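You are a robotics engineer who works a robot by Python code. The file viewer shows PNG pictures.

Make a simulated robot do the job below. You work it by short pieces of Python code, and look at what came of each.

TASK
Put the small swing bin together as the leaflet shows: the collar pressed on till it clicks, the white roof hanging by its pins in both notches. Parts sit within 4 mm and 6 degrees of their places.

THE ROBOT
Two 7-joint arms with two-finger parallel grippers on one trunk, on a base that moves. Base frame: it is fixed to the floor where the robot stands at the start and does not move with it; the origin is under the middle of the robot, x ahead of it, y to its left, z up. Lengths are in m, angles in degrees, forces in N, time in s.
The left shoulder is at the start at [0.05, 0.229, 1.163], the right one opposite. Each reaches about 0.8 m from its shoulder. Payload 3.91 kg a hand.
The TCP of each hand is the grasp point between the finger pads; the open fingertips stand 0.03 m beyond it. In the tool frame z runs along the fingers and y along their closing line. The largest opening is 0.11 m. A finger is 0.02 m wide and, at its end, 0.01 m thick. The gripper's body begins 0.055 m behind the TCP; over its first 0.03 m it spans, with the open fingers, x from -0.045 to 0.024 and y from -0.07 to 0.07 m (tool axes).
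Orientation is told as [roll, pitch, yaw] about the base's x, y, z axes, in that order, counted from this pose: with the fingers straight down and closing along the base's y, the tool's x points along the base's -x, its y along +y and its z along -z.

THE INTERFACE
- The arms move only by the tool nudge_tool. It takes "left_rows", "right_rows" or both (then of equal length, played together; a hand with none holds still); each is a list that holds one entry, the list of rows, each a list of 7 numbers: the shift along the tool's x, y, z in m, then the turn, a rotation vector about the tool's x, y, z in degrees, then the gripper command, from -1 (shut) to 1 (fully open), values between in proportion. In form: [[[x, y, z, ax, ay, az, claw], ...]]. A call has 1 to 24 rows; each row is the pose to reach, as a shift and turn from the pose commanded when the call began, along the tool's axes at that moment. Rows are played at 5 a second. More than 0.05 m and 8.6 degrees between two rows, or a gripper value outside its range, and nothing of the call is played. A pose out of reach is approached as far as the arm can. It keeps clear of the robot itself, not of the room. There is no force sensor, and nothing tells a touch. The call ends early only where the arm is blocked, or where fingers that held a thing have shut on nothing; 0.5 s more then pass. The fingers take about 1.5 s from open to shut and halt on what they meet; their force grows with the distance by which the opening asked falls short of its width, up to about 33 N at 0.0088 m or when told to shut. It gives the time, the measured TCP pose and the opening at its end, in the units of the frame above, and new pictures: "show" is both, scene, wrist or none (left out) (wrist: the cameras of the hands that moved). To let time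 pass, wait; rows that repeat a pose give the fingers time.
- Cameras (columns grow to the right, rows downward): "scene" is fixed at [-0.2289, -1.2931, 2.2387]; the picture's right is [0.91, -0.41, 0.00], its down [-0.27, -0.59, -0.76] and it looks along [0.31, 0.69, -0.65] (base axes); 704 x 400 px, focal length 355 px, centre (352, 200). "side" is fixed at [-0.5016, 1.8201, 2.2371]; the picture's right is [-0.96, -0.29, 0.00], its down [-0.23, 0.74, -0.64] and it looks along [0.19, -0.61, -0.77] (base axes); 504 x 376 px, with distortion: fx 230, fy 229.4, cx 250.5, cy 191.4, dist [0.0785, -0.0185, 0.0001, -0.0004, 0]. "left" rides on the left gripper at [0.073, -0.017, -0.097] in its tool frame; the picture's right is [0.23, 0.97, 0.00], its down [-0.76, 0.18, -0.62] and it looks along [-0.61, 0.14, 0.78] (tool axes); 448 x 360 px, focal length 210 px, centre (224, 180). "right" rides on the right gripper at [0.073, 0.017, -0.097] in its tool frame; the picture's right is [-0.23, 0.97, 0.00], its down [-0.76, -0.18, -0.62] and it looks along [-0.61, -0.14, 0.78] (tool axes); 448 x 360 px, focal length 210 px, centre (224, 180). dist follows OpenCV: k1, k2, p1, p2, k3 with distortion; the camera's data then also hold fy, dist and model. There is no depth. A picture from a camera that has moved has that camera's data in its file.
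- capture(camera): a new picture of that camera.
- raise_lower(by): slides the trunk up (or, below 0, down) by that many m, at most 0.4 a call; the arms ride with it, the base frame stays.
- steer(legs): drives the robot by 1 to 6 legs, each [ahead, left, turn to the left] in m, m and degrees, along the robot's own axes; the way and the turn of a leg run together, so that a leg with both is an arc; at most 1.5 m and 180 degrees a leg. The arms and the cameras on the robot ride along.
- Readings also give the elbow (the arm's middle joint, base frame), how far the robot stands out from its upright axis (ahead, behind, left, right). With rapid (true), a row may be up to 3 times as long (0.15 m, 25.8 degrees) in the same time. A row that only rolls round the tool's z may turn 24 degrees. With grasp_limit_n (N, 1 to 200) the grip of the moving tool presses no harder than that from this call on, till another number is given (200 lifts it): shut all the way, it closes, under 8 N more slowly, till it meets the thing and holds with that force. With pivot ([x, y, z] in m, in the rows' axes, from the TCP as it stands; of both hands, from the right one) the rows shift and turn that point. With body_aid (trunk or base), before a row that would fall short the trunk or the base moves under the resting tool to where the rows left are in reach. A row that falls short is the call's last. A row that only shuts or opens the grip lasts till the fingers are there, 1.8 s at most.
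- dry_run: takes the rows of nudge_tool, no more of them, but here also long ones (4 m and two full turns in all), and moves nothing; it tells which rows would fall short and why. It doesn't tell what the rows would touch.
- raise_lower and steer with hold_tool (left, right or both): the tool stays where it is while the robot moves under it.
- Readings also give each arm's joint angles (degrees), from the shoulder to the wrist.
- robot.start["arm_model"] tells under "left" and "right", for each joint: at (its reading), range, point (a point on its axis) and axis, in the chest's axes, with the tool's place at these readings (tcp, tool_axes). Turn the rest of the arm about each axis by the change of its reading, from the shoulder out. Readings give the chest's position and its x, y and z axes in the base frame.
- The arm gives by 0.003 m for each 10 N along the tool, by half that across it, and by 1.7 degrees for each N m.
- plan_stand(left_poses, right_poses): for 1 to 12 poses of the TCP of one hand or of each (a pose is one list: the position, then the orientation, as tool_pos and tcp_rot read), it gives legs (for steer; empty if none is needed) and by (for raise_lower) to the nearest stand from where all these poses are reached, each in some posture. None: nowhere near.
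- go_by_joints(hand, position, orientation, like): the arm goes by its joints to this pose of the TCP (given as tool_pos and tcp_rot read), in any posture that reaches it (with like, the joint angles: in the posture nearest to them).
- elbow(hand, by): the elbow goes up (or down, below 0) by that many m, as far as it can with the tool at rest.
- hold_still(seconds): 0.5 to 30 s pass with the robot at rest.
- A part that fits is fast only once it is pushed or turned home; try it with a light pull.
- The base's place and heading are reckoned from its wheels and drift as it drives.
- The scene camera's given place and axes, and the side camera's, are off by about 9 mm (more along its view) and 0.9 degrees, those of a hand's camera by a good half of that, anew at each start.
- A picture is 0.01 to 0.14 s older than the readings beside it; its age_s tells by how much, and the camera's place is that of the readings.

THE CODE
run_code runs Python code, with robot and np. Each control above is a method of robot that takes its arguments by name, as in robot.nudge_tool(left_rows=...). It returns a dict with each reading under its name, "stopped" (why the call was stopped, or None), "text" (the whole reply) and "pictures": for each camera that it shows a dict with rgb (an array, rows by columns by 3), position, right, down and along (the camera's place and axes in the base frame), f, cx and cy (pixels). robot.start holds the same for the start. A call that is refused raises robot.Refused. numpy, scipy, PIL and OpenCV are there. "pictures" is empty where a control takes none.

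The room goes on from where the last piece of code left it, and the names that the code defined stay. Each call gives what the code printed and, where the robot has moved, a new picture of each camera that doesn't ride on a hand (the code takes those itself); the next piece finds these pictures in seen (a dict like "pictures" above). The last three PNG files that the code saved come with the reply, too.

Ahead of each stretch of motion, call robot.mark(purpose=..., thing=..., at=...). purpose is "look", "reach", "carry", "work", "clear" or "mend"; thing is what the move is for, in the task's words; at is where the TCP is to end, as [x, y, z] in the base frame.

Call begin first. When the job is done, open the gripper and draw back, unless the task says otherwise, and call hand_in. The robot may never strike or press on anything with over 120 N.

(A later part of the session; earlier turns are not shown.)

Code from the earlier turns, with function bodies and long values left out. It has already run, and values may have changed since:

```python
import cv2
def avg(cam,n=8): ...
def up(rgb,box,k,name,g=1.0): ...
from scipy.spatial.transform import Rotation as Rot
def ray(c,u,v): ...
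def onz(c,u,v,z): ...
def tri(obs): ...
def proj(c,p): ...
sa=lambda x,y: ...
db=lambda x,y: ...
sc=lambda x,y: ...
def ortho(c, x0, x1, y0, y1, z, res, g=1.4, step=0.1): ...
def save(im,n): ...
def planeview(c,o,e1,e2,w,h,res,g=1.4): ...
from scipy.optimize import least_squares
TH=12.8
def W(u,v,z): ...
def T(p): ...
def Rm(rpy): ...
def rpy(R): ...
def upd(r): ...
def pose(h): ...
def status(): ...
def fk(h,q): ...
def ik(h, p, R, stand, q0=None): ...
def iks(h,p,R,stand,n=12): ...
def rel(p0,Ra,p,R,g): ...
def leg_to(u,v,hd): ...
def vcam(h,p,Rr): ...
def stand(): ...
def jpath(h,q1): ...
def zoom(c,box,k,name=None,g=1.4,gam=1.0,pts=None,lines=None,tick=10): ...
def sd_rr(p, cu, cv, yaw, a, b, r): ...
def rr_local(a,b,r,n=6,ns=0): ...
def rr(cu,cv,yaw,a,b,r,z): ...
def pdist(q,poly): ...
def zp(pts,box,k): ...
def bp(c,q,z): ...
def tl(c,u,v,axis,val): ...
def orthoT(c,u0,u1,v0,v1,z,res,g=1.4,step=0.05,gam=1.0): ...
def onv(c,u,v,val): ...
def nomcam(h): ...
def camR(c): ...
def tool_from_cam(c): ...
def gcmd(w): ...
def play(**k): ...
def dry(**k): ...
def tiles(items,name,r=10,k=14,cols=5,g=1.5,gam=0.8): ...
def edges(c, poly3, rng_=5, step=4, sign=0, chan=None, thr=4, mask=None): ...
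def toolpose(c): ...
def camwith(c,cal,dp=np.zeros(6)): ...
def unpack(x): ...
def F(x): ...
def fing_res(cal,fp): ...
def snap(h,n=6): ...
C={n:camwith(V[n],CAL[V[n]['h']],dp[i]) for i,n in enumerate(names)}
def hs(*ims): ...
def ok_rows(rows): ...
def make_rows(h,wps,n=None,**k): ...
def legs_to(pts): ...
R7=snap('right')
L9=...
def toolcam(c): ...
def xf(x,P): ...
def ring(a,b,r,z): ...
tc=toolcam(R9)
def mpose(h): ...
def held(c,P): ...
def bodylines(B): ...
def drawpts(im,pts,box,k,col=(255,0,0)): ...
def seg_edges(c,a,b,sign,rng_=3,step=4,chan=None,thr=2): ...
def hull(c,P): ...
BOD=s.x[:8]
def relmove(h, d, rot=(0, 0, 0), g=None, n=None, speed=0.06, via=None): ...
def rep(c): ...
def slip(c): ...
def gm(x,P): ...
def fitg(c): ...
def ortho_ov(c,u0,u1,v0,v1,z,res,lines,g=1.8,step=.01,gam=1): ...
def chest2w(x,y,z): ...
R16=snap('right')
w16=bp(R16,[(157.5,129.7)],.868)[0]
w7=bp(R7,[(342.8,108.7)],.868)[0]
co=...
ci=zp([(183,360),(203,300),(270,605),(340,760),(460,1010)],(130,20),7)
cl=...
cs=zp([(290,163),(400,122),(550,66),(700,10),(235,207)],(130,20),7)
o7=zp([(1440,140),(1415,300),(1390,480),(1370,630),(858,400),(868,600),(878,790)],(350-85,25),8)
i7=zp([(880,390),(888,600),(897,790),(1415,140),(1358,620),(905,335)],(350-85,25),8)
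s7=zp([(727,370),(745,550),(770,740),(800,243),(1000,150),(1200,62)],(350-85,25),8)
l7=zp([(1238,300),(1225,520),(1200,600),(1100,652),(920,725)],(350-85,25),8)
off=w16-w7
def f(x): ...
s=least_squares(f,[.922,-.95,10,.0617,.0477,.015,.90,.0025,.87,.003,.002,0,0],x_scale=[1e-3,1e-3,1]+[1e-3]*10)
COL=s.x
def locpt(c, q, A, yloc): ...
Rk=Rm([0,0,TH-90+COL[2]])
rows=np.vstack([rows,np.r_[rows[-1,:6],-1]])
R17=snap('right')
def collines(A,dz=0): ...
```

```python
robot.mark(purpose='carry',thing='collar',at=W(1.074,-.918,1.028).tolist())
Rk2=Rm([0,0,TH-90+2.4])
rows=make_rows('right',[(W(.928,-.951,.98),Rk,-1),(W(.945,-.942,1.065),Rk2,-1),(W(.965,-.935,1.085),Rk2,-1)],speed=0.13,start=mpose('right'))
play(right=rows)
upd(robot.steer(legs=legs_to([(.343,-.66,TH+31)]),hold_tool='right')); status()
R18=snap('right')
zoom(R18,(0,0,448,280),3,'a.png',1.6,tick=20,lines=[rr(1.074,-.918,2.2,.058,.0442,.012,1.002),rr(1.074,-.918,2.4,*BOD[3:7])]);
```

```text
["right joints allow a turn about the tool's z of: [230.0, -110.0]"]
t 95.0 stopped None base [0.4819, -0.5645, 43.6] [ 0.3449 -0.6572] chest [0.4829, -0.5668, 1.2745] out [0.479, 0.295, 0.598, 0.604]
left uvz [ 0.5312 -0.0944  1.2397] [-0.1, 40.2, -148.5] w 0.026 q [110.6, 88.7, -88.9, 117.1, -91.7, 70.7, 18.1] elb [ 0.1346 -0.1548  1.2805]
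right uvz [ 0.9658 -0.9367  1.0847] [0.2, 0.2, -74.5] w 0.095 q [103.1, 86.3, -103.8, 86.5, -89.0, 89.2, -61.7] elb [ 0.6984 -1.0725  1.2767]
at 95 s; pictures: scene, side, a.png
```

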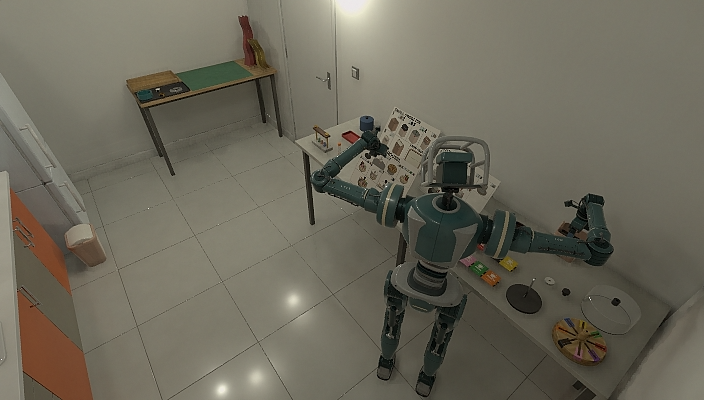

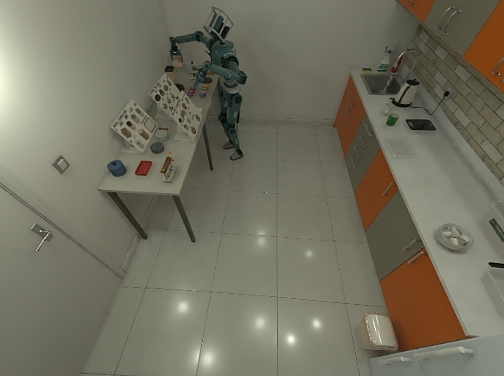

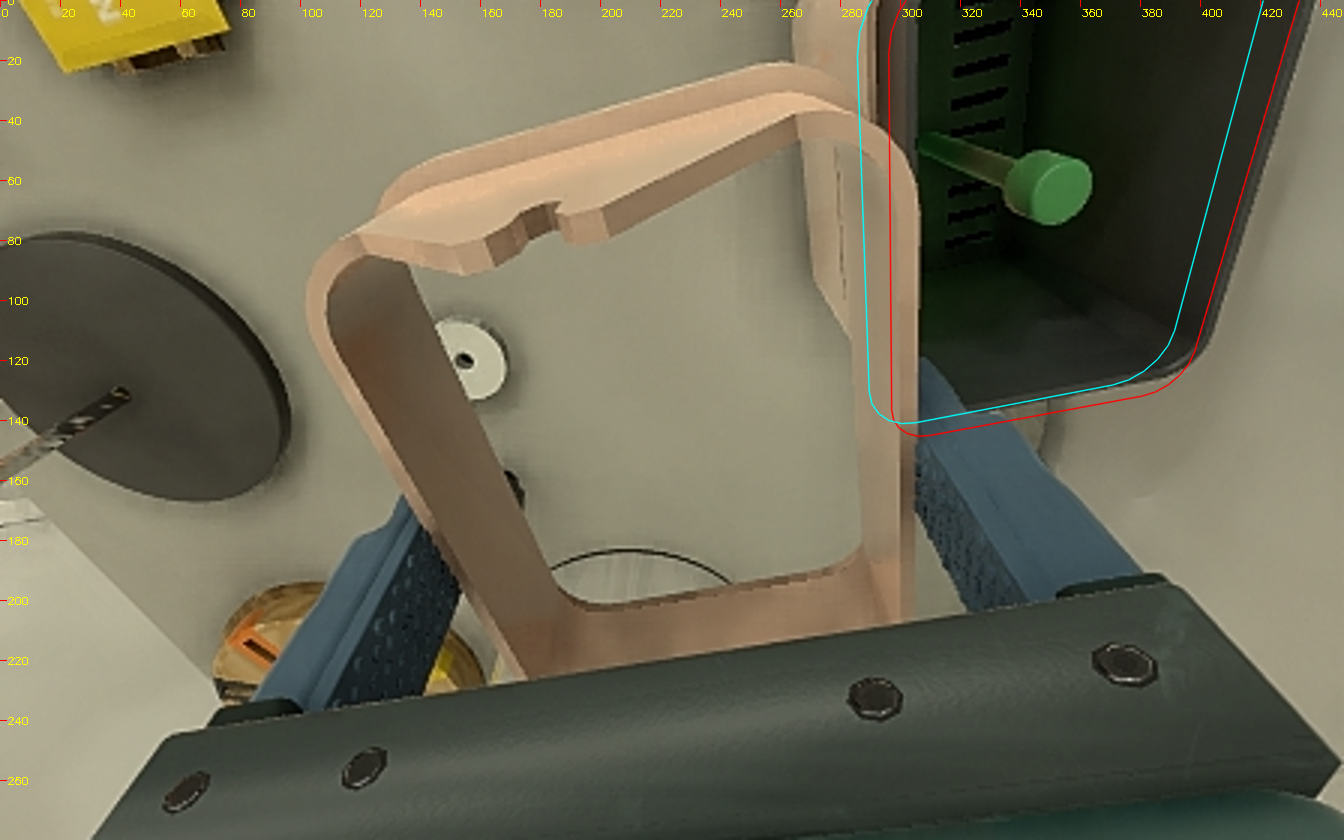

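```python
print('washer',bp(R18,[(155,120.2)],.868),'knob',bp(R18,[(351.5,63.5)],.993))
print(bp(R18,[(436,5),(420,60),(405.5,108),(385,128),(345,135.5),(302,10),(302.5,45)],1.002))
t18=toolcam(R18); RED=[1,-.5,-.5]
xc=np.array([0,0,1.5,0,0,0,62.7,48.5,16.9])
def colm(x): 
    a,b,r=np.array(x[6:9])*1e-3
    return [xf(x,ring(a,b,r,0)),xf(x,ring(a+.0035,b+.0035,r+.0035,.0445)),xf(x,ring(a-.003,b-.003,r-.003,.0405)),xf(x,ring(a-.003,b-.003,r-.003,0))]
t17=toolcam(R17); m=colm(xc)
e0=edges(t17,m[0],4,6,-1,chan=RED,thr=2,mask=lambda u,v:(u<170 and 82<v<215 and u<60+v*.6) or (u>292 and 45<v<200))
e1=edges(t17,m[1],4,6,-1,chan=RED,thr=2,mask=lambda u,v:v<68-(u-128)*.22 and u>128)
e2=edges(t17,m[2],4,6,1,thr=3,mask=lambda u,v:v>98-(u-138)*.28)
def f(x):
    a,b,r=np.array(x[6:9])*1e-3; ws,zl=x[9:11]*1e-3
    return np.r_[pdist(e0,proj(tc,xf(x,ring(a,b,r,0)))),pdist(e1,proj(tc,xf(x,ring(a+ws,b+ws,r+ws,.0445)))),pdist(e2,proj(tc,xf(x,ring(a-.003,b-.003,r-.003,zl)))),(x[7]-48.6)*5]
s=least_squares(f,np.r_[xc,3.5,40]); s=least_squares(f,s.x,loss='soft_l1',f_scale=.3); print(s.x,s.fun.round(1)); XC=s.x
im=zoom(t18,(90,0,340,240),5,None,1.5,lines=colm(XC)); save(drawpts(im,np.vstack([e0,e1,e2]),(90,0),5,(0,0,255)),'a.png')
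```

```text
washer [[ 0.8487 -0.9715  0.868 ]] knob [[ 1.0752 -0.9122  0.993 ]]
[[ 1.1197 -0.8836  1.002 ]
 [ 1.1217 -0.9168  1.002 ]
 [ 1.1235 -0.9545  1.002 ]
 [ 1.1112 -0.9711  1.002 ]
 [ 1.0761 -0.9725  1.002 ]
 [ 1.0317 -0.8702  1.002 ]
 [ 1.033  -0.8908  1.002 ]]
[-1.4427 -0.1022  1.2771 -0.008   0.4634 -0.0091 62.7005 48.6094 15.4676
  4.1918 39.9263] [-0.  -0.1 -0.2 -0.2  0.2  0.4  0.   0.1 -0.2 -0.1 -0.3  0.1  0.1  0.1
  0.1 -0.   0.  -0.1 -0.1  0.  -0.1  0.2  0.2 -0.2 -0.1 -0.2  0.2 -0.1
 -0.1 -0.   0.1  0.1 -0.1 -0.1  0.  -0.2 -0.1 -0.3 -0.3  0.4  0.4  0.3
  0.3  0.1  0.1 -0.1  0.   0.   0.  -0.  -0.  -0.1  0.4  0.3 -0.1 -0.7
 -0.3 -0.6 -0.1 -0.1  0.3  0.3  0.3  0.4  0.3  0.2 -0.1  0.  -0.1  0.
 -0.2 -0.1 -0.1 -0.1  0.  -0.2 -0.3 -0.2 -0.   0.6  1.5 -0.   0.  -0.1
  0.1  0.   0.  -0.1  0.1  0.  -0.1  0.1 -0.  -0.1  0.1  0.1 -0.1  0.2
 -0.  -0.  -0.3 -0.2  0.1 -0.1  0.   0.  -0.1 -0.1  0.   0.1  0.1 -0.
  0.1  0.1  0.1  0.1 -0.4 -0.2  0.1 -0.  -0.2  0.1  0.1 -0.2  0.2  0.
 -0.1  0.1  0.1 -0.2  0.2  0.1 -0.1  0.2  0.  -0.1  0.1 -0.2  0. ]
at 95 s; pictures: a.png
```

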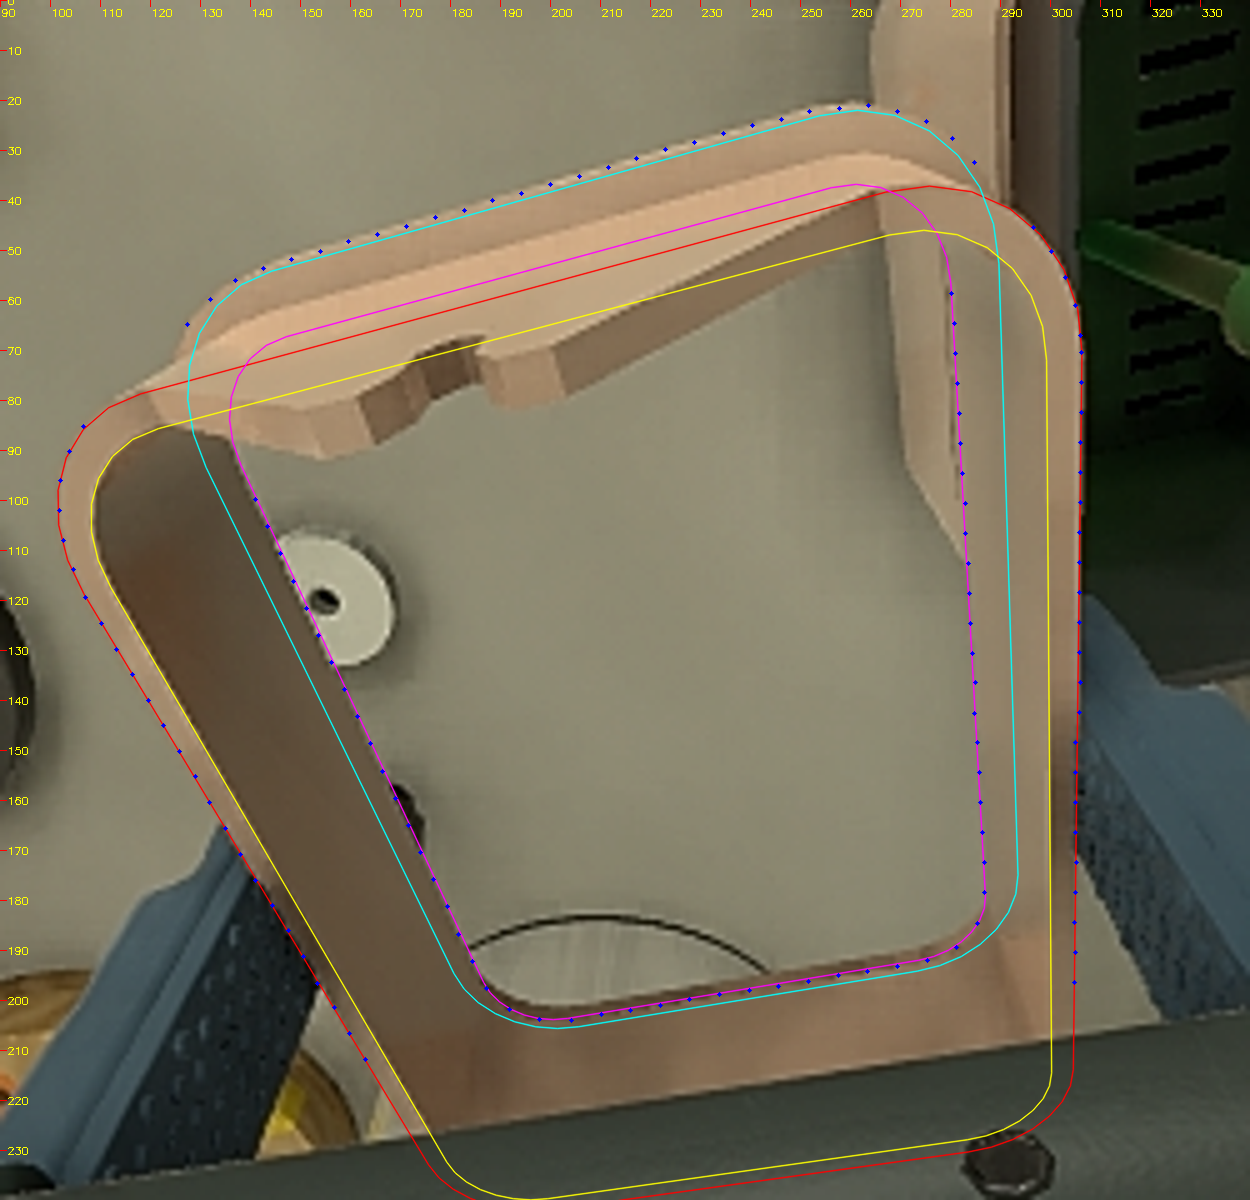

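```python
def colm(x): 
    a,b,r=np.array(x[6:9])*1e-3; ws=x[9]*1e-3
    return [xf(x,ring(a,b,r,0)),xf(x,ring(a+ws,b+ws,r+ws,.0445)),xf(x,ring(a-.003,b-.003,r-.003,.040))]
Rk3=Rm([0,0,TH-90+2.4])@Rot.from_rotvec(np.radians(XC[3:6]*.7)).as_matrix().T
pk=W(1.0765,-.9135,1.010)-Rk3@xf(XC,[0,0,.0445])
rows=make_rows('right',[(pk+W(-.02,-.004,.012),Rk3,-1),(pk,Rk3,-1)],speed=0.10,start=(R18['tp'],R18['tR']))
dry(right=np.vstack([rows,rel(*pose('right'),pk-[0,0,.05],Rk3,-1)]))
play(right=rows); status()
R19=snap('right')
def repc(c): print('collar foot',T(held(c,xf(XC,[0,0,.0445]))),'rot',rpy(c['tR']@Rot.from_rotvec(np.radians(XC[3:6])).as_matrix())-[0,0,TH-90])
repc(R19)
B1=[1.0765,-.9135,2.4]
zoom(R19,(90,0,340,240),5,'a.png',1.7,.8,lines=[rr(*B1,.058,.0442,.012,1.002),rr(*B1,*BOD[3:7]),rr(*B1,.0556,.0418,.0096,1.002),rr(*B1,*BOD[3:6],.861)]);
zoom(R19,(90,0,340,240),5,'b.png',1.7,.7);
```

```text
every row is in reach
["right joints allow a turn about the tool's z of: [250.0, -90.0]"]
t 96.9 stopped None base [0.4819, -0.5645, 43.5] [ 0.3449 -0.6572] chest [0.483, -0.5667, 1.2745] out [0.573, 0.295, 0.598, 0.639]
left uvz [ 0.5315 -0.0944  1.2396] [-0.1, 40.2, -148.5] w 0.026 q [110.6, 88.7, -88.9, 117.1, -91.7, 70.7, 18.1] elb [ 0.1346 -0.1548  1.2805]
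right uvz [ 1.077  -0.9115  1.0562] [0.3, -0.1, -74.5] w 0.095 q [92.7, 61.2, -102.7, 46.0, -81.9, 83.2, -77.7] elb [ 0.7798 -0.9691  1.2774]
collar foot [ 1.0768 -0.9124  1.0103] rot [0.2225 0.4606 2.6965]
at 97 s; pictures: scene, side, a.png, b.png
```

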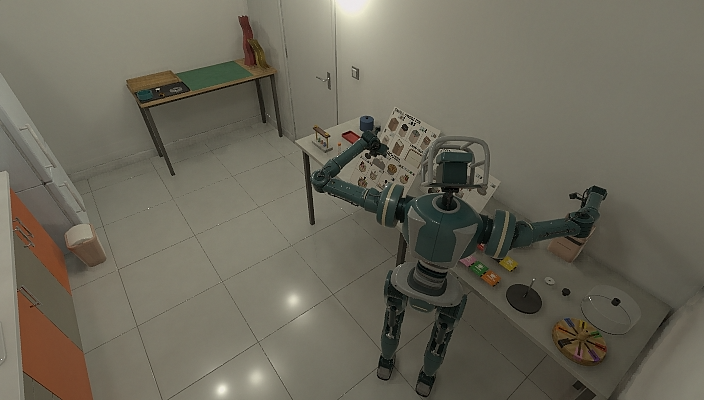

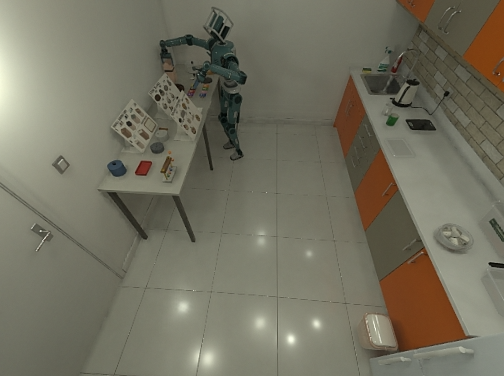

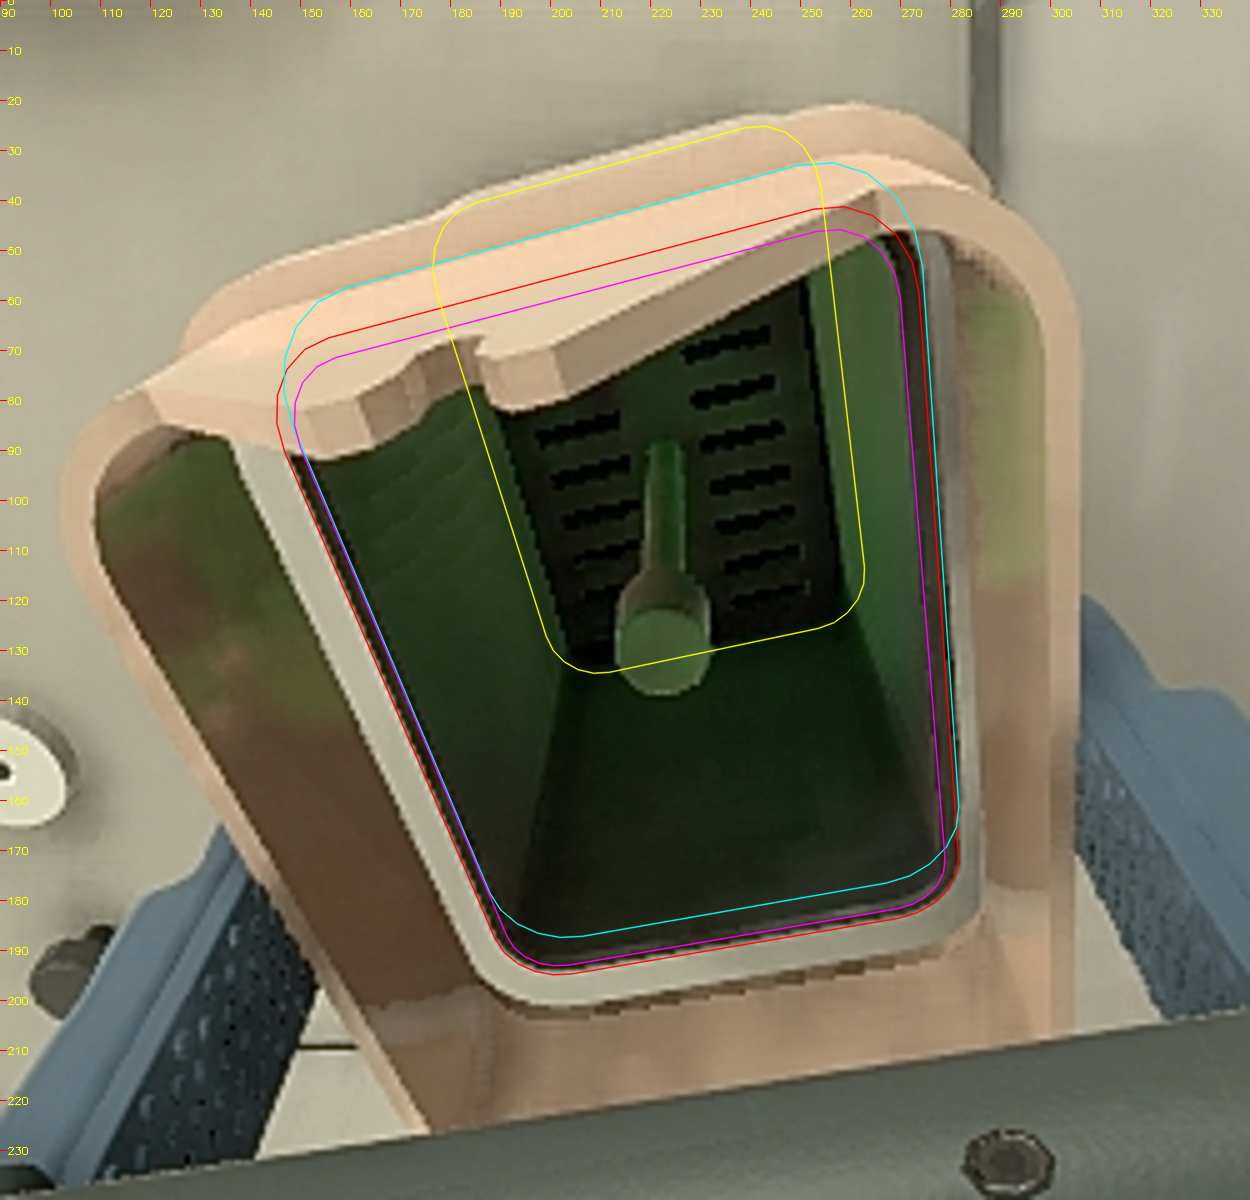

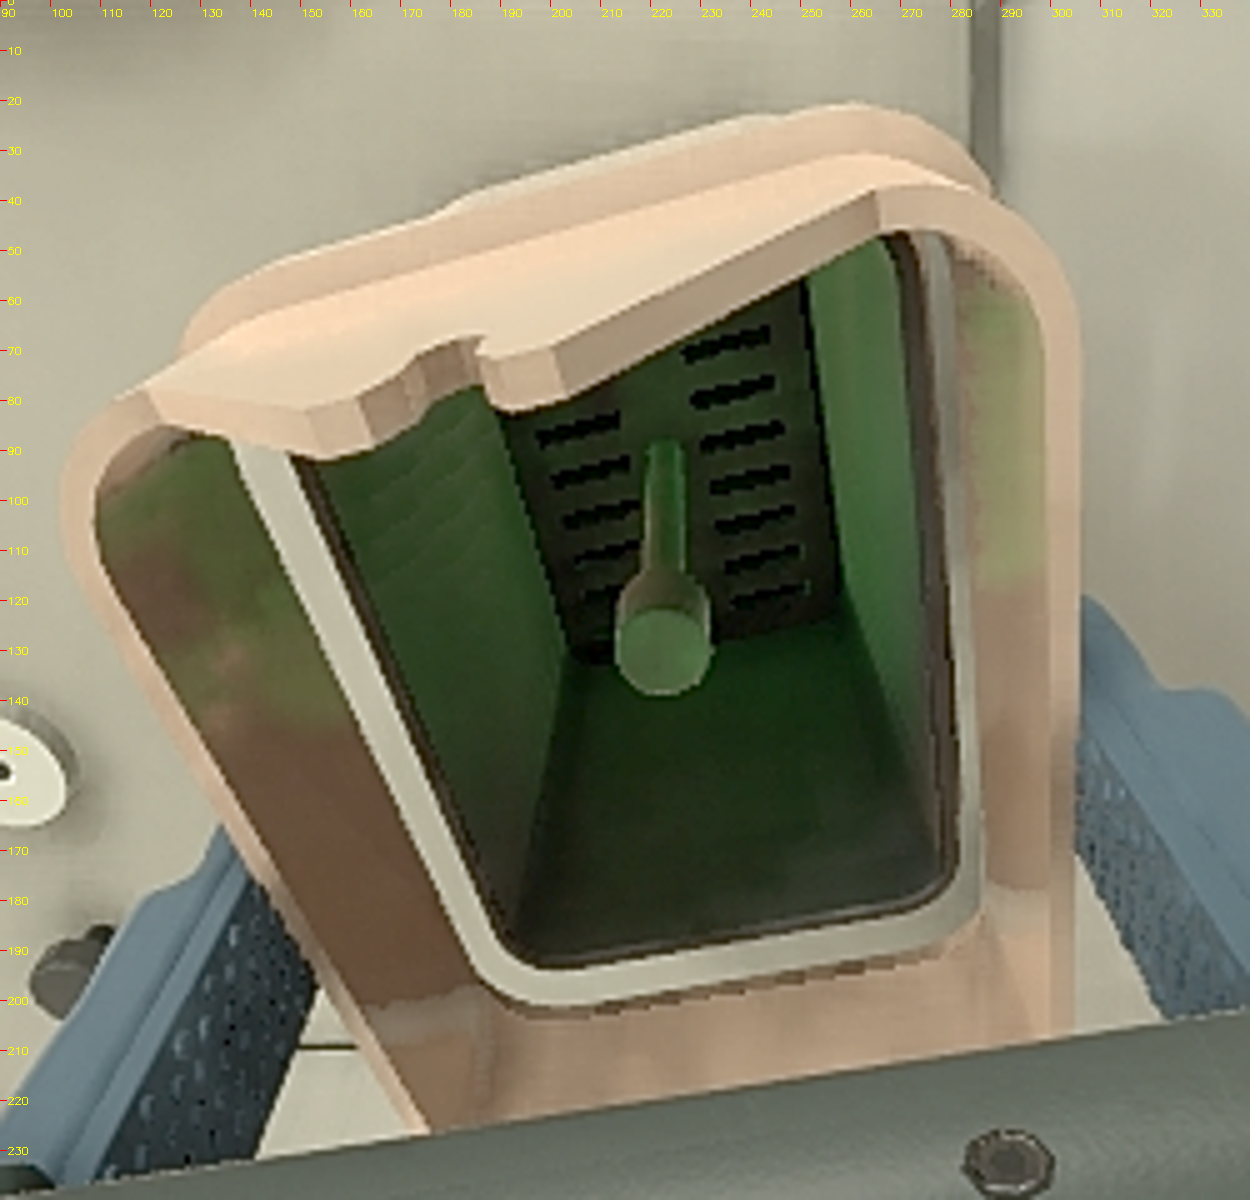

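```python
def fitliner(c,x0,z=1.002,rng_=3,freez=False):
    e=edges(c,rr(*x0,.058,.0442,.012,z),rng_,5,1,thr=5,mask=lambda u,v:v>98-(u-138)*.28)
    s=least_squares(lambda x:np.r_[sd_rr(bp(c,e,x[3]),*x[:3],.058,.0442,.012)*1000,(x[3]-z)*(1 if freez else 1e4)],[*x0,z],x_scale=[1e-3,1e-3,1,1e-3]); print('liner',s.x,len(e),s.fun.std()); return s.x
l1=fitliner(R19,B1); l2=fitliner(R19,B1,freez=True)
ft=T(held(R19,xf(XC,[0,0,.0445]))); d=l2[:2]-ft[:2]+[-.0002,-.0002]; print(d)
assert np.abs(d).max()<.002
play(right=relmove('right',(d[0],d[1],.979-ft[2]),(-.2,.1,(l2[2]+.2-2.6)),speed=0.025,via=[(d[0],d[1],-.005)])); status()
R20=snap('right'); repc(R20)
zoom(R20,(90,0,340,240),5,'b.png',1.7,.7);
```

```text
liner [ 1.0772 -0.9126  2.2213  1.0021] 63 0.2960180917625666
liner [ 1.0773 -0.9112  2.2657  1.0036] 63 0.21105022508660354
[0.0002 0.001 ]
["right joints allow a turn about the tool's z of: [250.0, -90.0]"]
t 98.9 stopped None base [0.4819, -0.5645, 43.5] [ 0.3449 -0.6572] chest [0.483, -0.5667, 1.2745] out [0.574, 0.295, 0.598, 0.639]
left uvz [ 0.5315 -0.0944  1.2396] [-0.1, 40.2, -148.5] w 0.026 q [110.6, 88.7, -88.9, 117.1, -91.7, 70.7, 18.1] elb [ 0.1346 -0.1548  1.2805]
right uvz [ 1.077  -0.9105  1.0266] [0.0, -0.5, -75.1] w 0.095 q [88.7, 60.3, -102.6, 44.9, -81.1, 79.9, -77.5] elb [ 0.7845 -0.9662  1.2679]
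collar foot [ 1.0768 -0.9132  0.9806] rot [ 0.0501 -0.0554  2.2753]
at 99 s; pictures: scene, side, b.png
```

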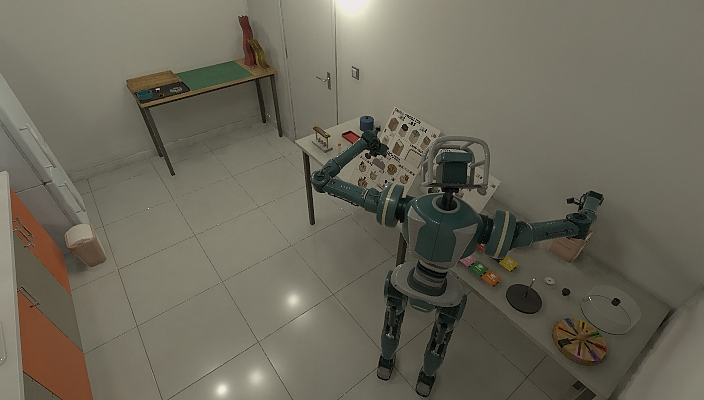

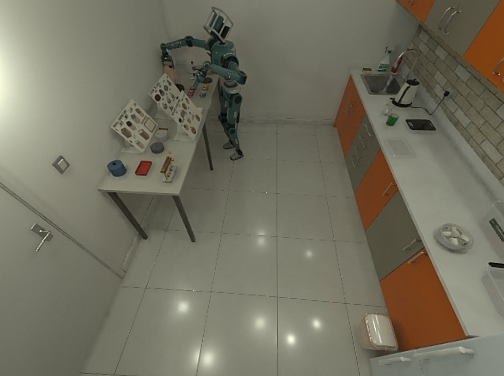

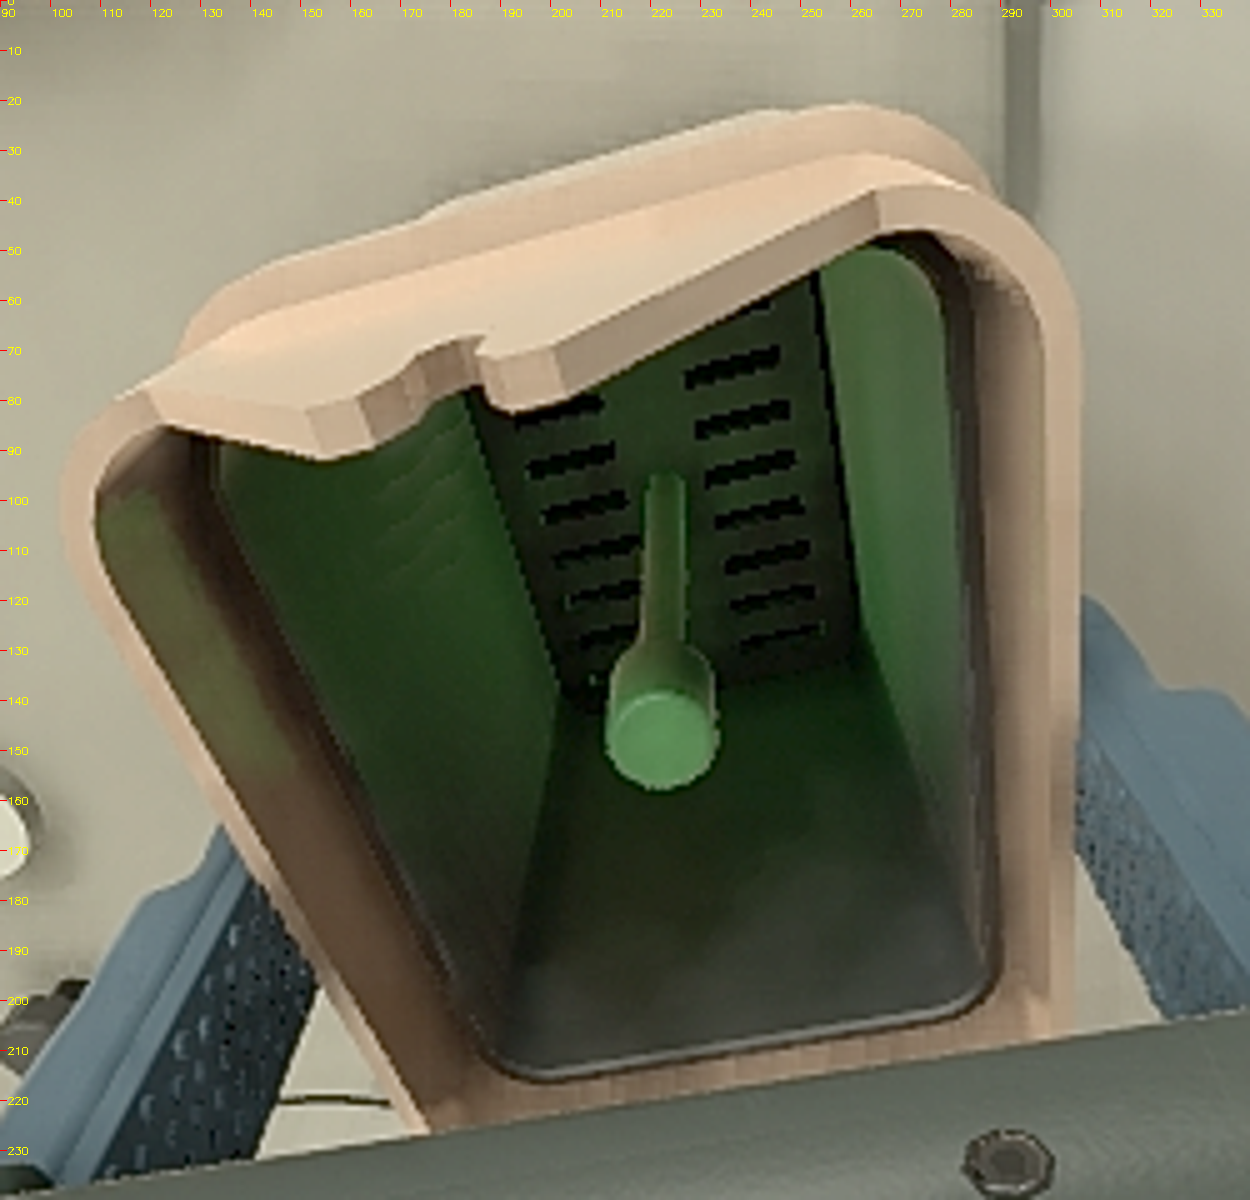

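```python
robot.mark(purpose='work',thing='collar: press on till it clicks',at=W(1.077,-.911,1.022).tolist())
rows=np.array([[0,0,z,0,0,0,-1] for z in(.003,.006,.009,.0115,.012)])
play(right=rows); status()
R21=snap('right'); repc(R21)
save(hs(zoom(R20,(90,0,340,240),3,None,1.7,.7,tick=20),zoom(R21,(90,0,340,240),3,None,1.7,.7,tick=20)),'a.png')
def flow(a,b,box):
    x0,y0,x1,y1=box; A=cv2.cvtColor(a['rgb'],cv2.COLOR_RGB2GRAY).astype(np.float32); B=cv2.cvtColor(b['rgb'],cv2.COLOR_RGB2GRAY).astype(np.float32)
    M=np.array([[1,0,x0],[0,1,y0]],np.float32)
    try: cc,M=cv2.findTransformECC(A[y0:y1,x0:x1].copy(),B,M,cv2.MOTION_TRANSLATION,(3,100,1e-5),None,3)
    except Exception as e: return None
    return (M[:,2]-[x0,y0]).round(2),round(cc,3)
BX=dict(notch=(150,60,210,95),knob=(205,125,240,162),table=(20,150,100,195),linerfar=(180,200,230,220))
def flows(a,b): print({k:flow(a,b,v) for k,v in BX.items()})
flows(R20,R21)
```

```text
["right joints allow a turn about the tool's z of: [250.0, -90.0]"]
t 100.0 stopped None base [0.4819, -0.5645, 43.5] [ 0.3449 -0.6572] chest [0.4799, -0.5662, 1.2747] out [0.574, 0.295, 0.6, 0.64]
left uvz [ 0.5297 -0.0933  1.2399] [0.0, 40.3, -148.4] w 0.026 q [110.6, 88.8, -89.0, 117.1, -91.8, 70.6, 18.1] elb [ 0.1346 -0.1548  1.2805]
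right uvz [ 1.0764 -0.9117  1.0253] [0.0, -0.3, -75.0] w 0.095 q [87.9, 59.3, -102.3, 42.7, -80.5, 79.9, -78.7] elb [ 0.7847 -0.9605  1.2654]
collar foot [ 1.0762 -0.9128  0.9791] rot [-0.0217  0.1577  2.2353]
{'notch': (array([ 0.01, -0.01]), 1.0), 'knob': (array([-0.49,  0.23]), 0.995), 'table': (array([-0.57,  0.4 ]), 0.997), 'linerfar': (array([-0.47,  0.69]), 0.978)}
at 100 s; pictures: scene, side, a.png
```

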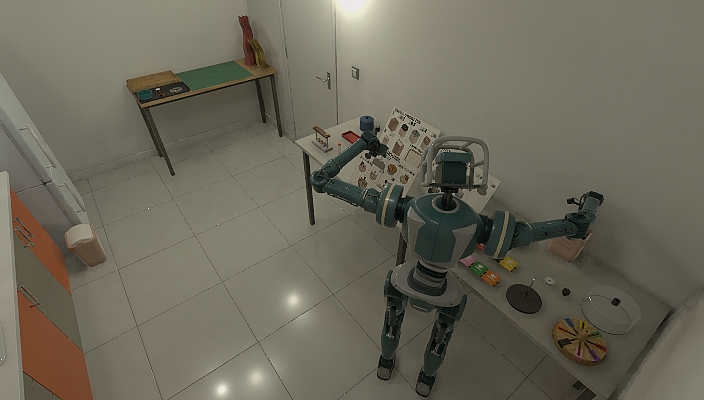

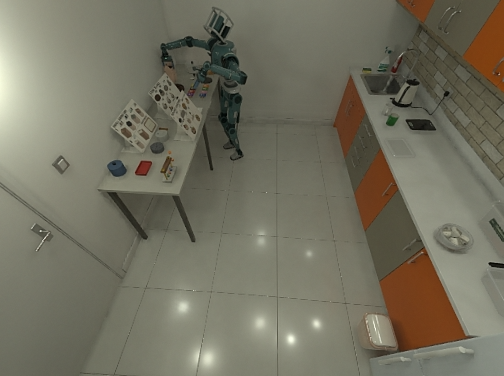

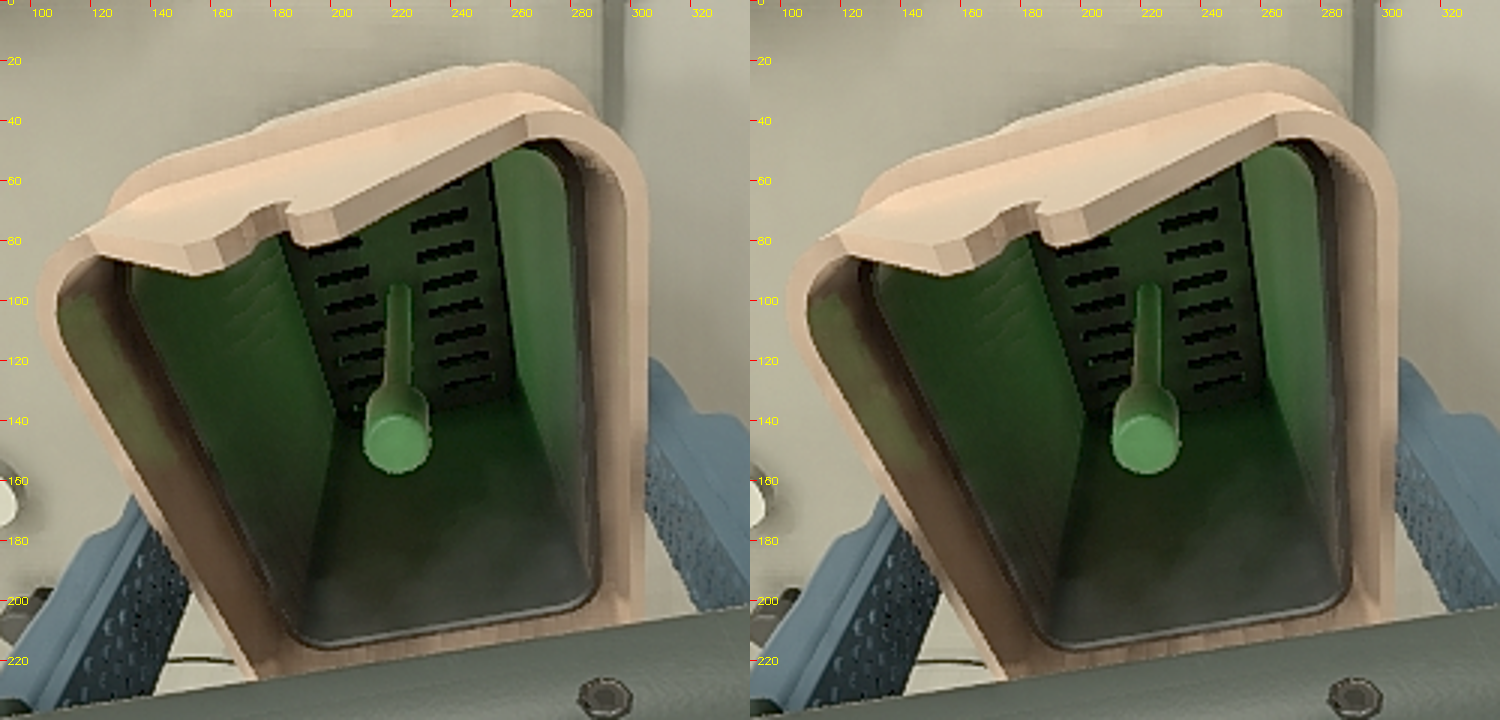

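```python
robot.mark(purpose='work',thing='collar: light pull to check the click',at=W(1.077,-.911,1.029).tolist())
rows=np.array([[0,0,-z,0,0,0,-1] for z in(.005,.010,.0135,.0155,.016)])
play(right=rows); status()
R22=snap('right'); repc(R22)
save(hs(zoom(R21,(90,0,340,240),3,None,1.7,.7,tick=20),zoom(R22,(90,0,340,240),3,None,1.7,.7,tick=20)),'a.png')
flows(R21,R22)
```

```text
["right joints allow a turn about the tool's z of: [250.0, -90.0]"]
t 101.1 stopped None base [0.4818, -0.5645, 43.6] [ 0.3448 -0.6572] chest [0.4831, -0.5651, 1.2742] out [0.575, 0.295, 0.598, 0.639]
left uvz [ 0.5316 -0.0951  1.2403] [-0.2, 40.2, -148.5] w 0.026 q [110.7, 88.7, -88.9, 117.0, -91.7, 70.8, 18.1] elb [ 0.1346 -0.1548  1.2805]
right uvz [ 1.0778 -0.9111  1.0267] [-0.1, -0.4, -74.9] w 0.095 q [88.6, 60.2, -102.3, 44.7, -81.2, 80.3, -77.6] elb [ 0.7838 -0.9634  1.2659]
collar foot [ 1.0772 -0.9127  0.9803] rot [-0.1623  0.0038  2.2569]
{'notch': (array([0.01, 0.  ]), 1.0), 'knob': (array([-0.02, -0.02]), 0.999), 'table': (array([ 0.74, -0.19]), 0.997), 'linerfar': (array([ 0.25, -0.13]), 0.992)}
at 101 s; pictures: scene, side, a.png
```

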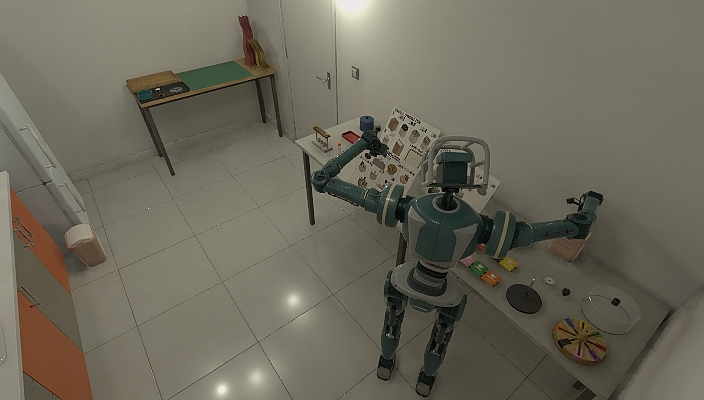

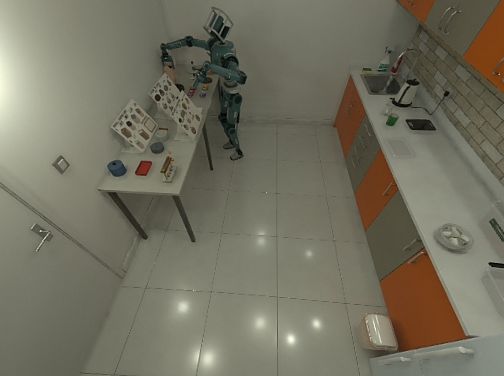

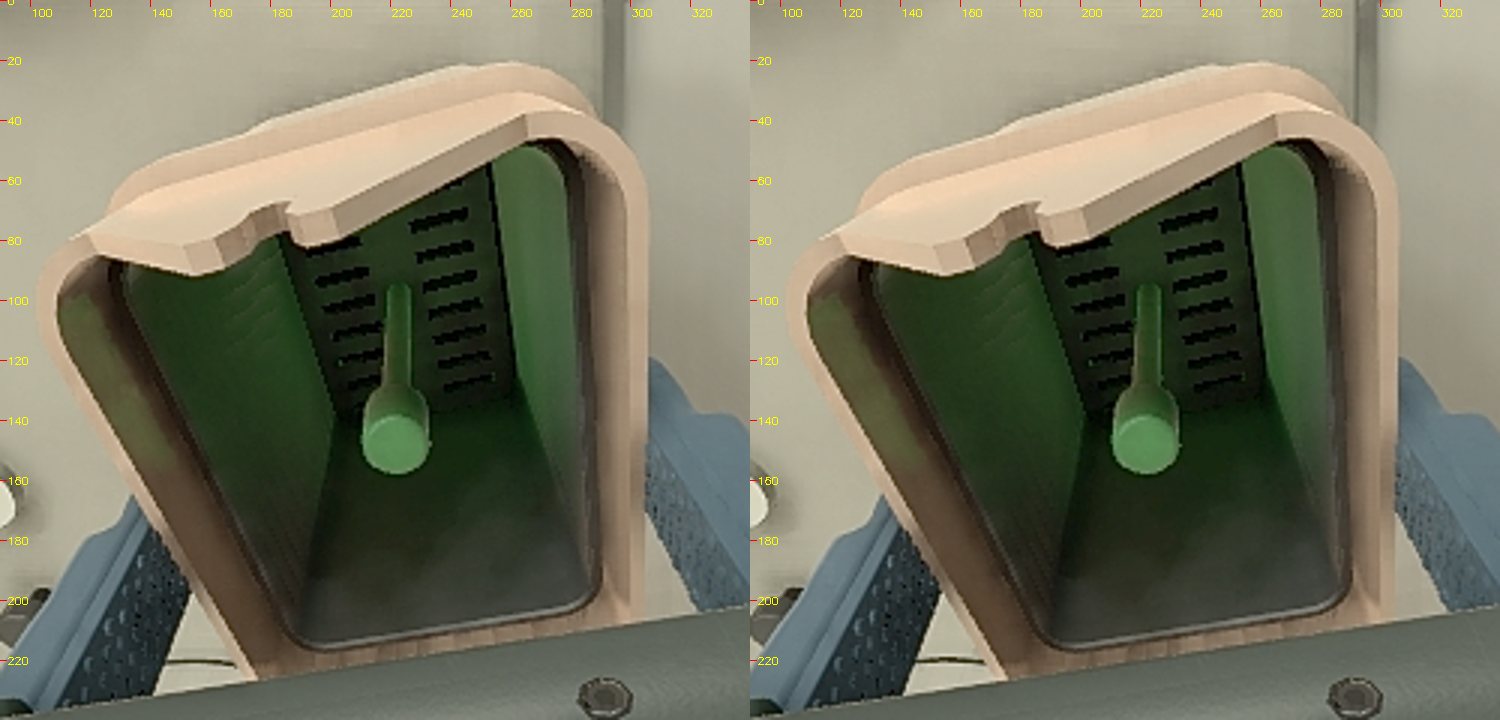

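```python
play(right=np.array([[0,0,-z,0,0,0,-1] for z in(.0015,.0025)]))
R23=snap('right'); repc(R23); flows(R21,R23); flows(R22,R23)
save(hs(zoom(R21,(40,0,340,240),2.5,None,1.7,.7,tick=20),zoom(R23,(40,0,340,240),2.5,None,1.7,.7,tick=20)),'a.png')
```

```text
["right joints allow a turn about the tool's z of: [250.0, -90.0]"]
collar foot [ 1.0765 -0.9126  0.9837] rot [-0.0808  0.0042  2.1069]
{'notch': (array([-0.02,  0.01]), 1.0), 'knob': (array([-0.  , -0.02]), 0.999), 'table': (array([ 1.73, -1.56]), 0.992), 'linerfar': (array([ 0.23, -0.12]), 0.992)}
{'notch': (array([-0.03,  0.  ]), 1.0), 'knob': (array([-0.02,  0.01]), 1.0), 'table': (array([ 0.99, -1.41]), 0.994), 'linerfar': (array([-0.03, -0.02]), 0.999)}
at 102 s; pictures: scene, side, a.png
```

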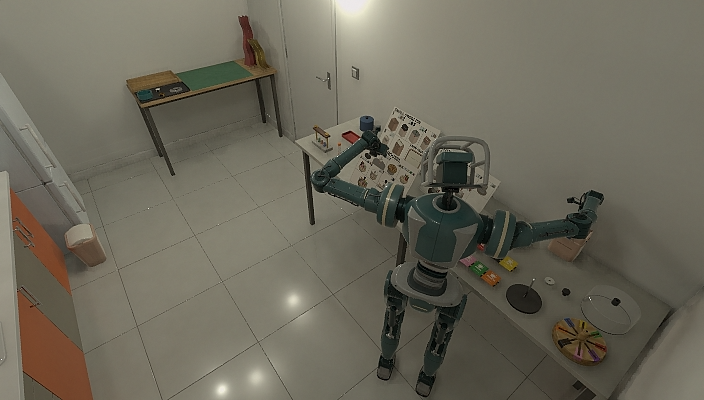

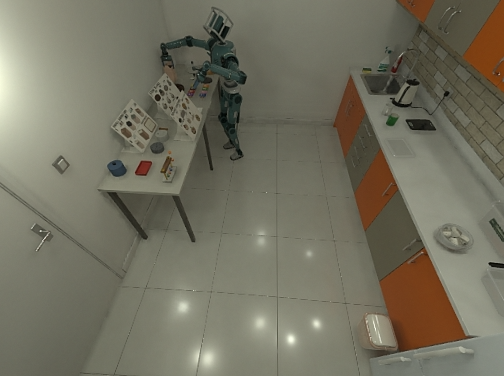

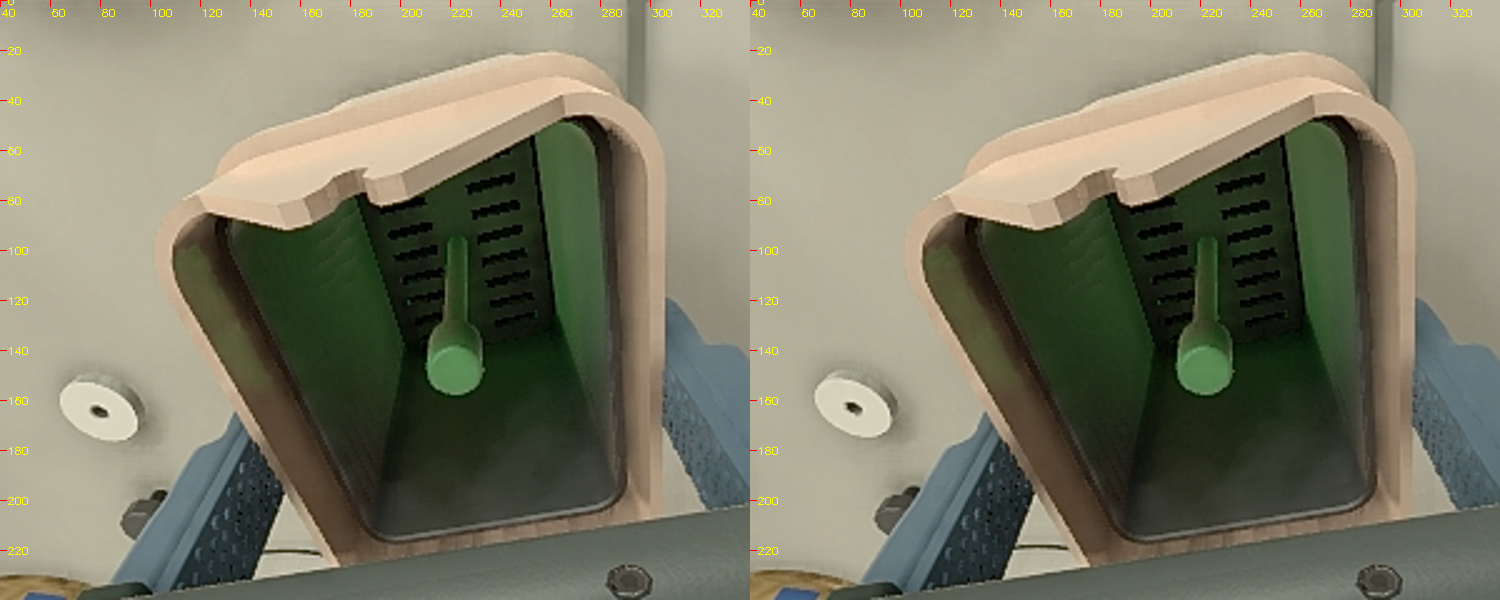

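```python
robot.mark(purpose='clear',thing='collar',at=W(1.077,-.911,1.105).tolist())
play(right=np.array([[0,0,.0035,0,0,0,-1],[0,0,.006,0,0,0,-1],[0,0,.006,0,0,0,gcmd(.106)]]))
R24=snap('right',4); flows(R21,R24)
play(right=relmove('right',(-.002,0,.08),speed=0.1))
R25=snap('right')
zoom(R25,(0,0,448,280),3,'a.png',1.6,.8,tick=20);
print('roof',bp(C['R1'],[(92.5,160.5)],.90),bp(L9,[(147.7,200.5),(148,221)],.888))
robot.mark(purpose='reach',thing='white roof',at=W(.63,-.31,.925).tolist())
rows=make_rows('right',[(W(.80,-.62,1.12),Rm([0,0,TH-42]),gcmd(.09)),(W(.635,-.318,1.0),Rm([0,0,TH-6]),gcmd(.07))],speed=0.18,rs=28,start=(R25['tp'],R25['tR']))
dry(right=np.vstack([rows[1:],rel(*pose('right'),W(.63,-.31,.915),Rm([0,0,TH-6]),0)])); print(len(rows))
```

```text
["right joints allow a turn about the tool's z of: [250.0, -90.0]"]
{'notch': (array([0.67, 1.19]), 0.998), 'knob': (array([0.07, 0.07]), 0.998), 'table': (array([0.22, 0.14]), 0.998), 'linerfar': (array([-0.03, -0.37]), 0.987)}
["right joints allow a turn about the tool's z of: [250.0, -90.0]"]
roof [[ 0.6315 -0.3141  0.9   ]] [[ 0.7011 -0.3161  0.888 ]
 [ 0.6595 -0.3093  0.888 ]]
every row is in reach
23
at 105 s; pictures: scene, side, a.png
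```

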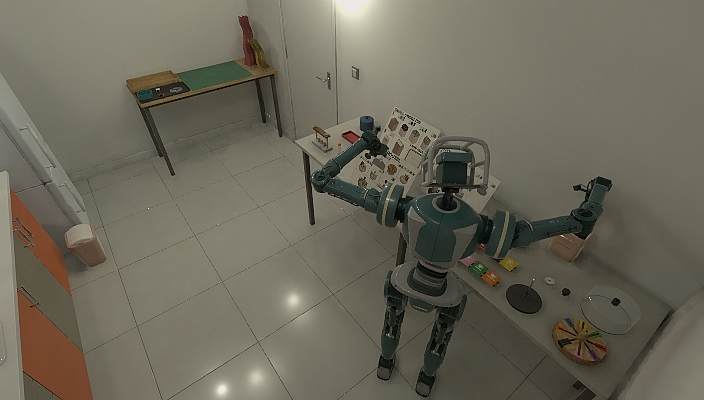

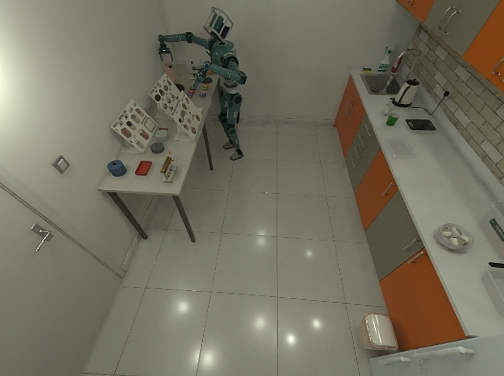

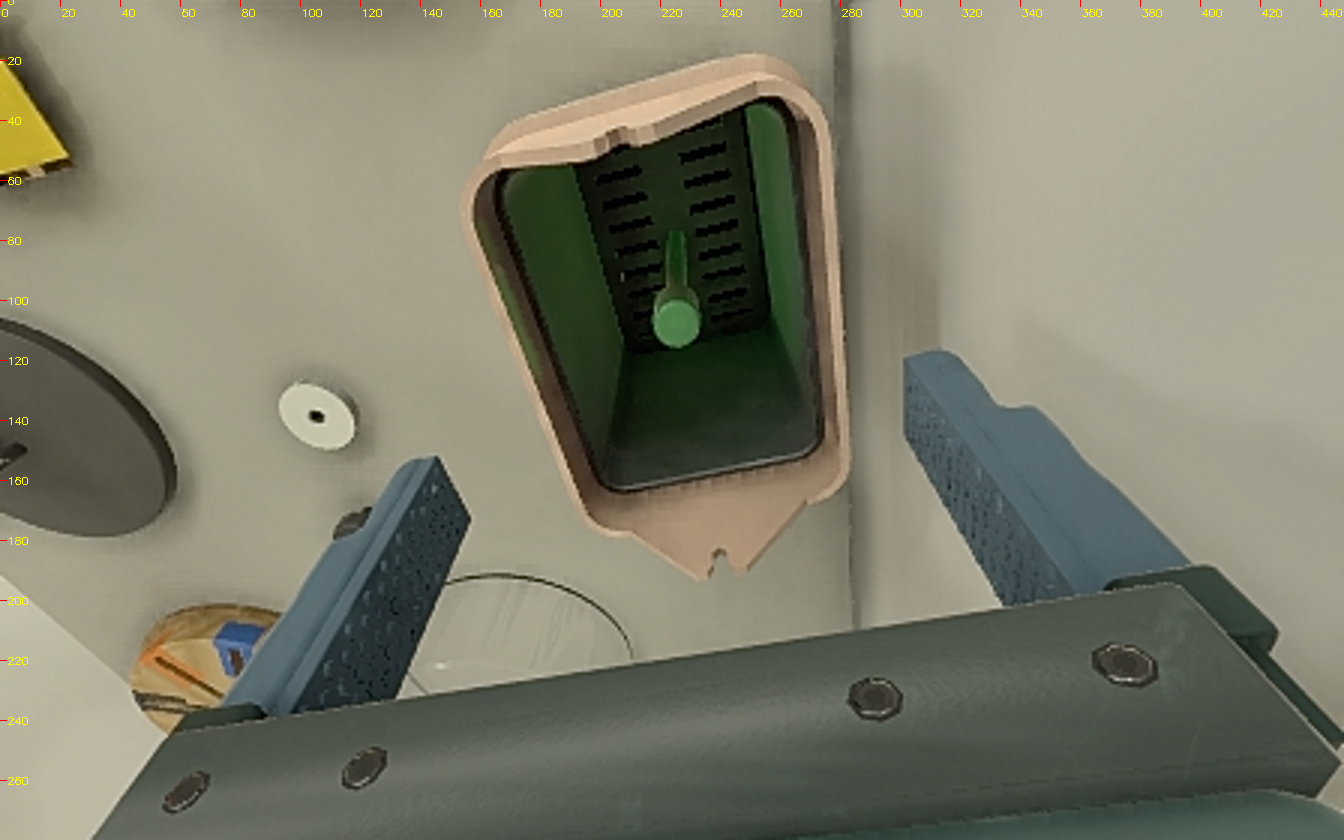

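```python
play(right=rows); status()
R26=snap('right'); L14=snap('left')
zoom(R26,(0,0,448,280),3,'a.png',1.3,tick=20); zoom(R26,(140,10,310,180),7,'b.png',1.3,1.5); zoom(L14,(0,0,448,280),3,'c.png',1.3,tick=20);
```

```text
["right joints allow a turn about the tool's z of: [240.0, -100.0]"]
t 109.5 stopped None base [0.4819, -0.5645, 43.5] [ 0.3449 -0.6572] chest [0.4829, -0.5666, 1.2761] out [0.48, 0.295, 0.598, 0.295]
left uvz [ 0.5312 -0.0951  1.24  ] [-0.1, 40.2, -148.5] w 0.026 q [110.6, 88.8, -88.9, 117.1, -91.8, 70.7, 18.1] elb [ 0.1343 -0.1582  1.2842]
right uvz [ 0.633  -0.3195  0.9998] [-0.2, 0.1, 6.8] w 0.0701 q [86.5, -12.7, -102.4, 66.4, -88.4, 78.1, -63.8] elb [ 0.7137 -0.6027  1.2546]
at 110 s; pictures: scene, side, a.png, b.png, c.png
```

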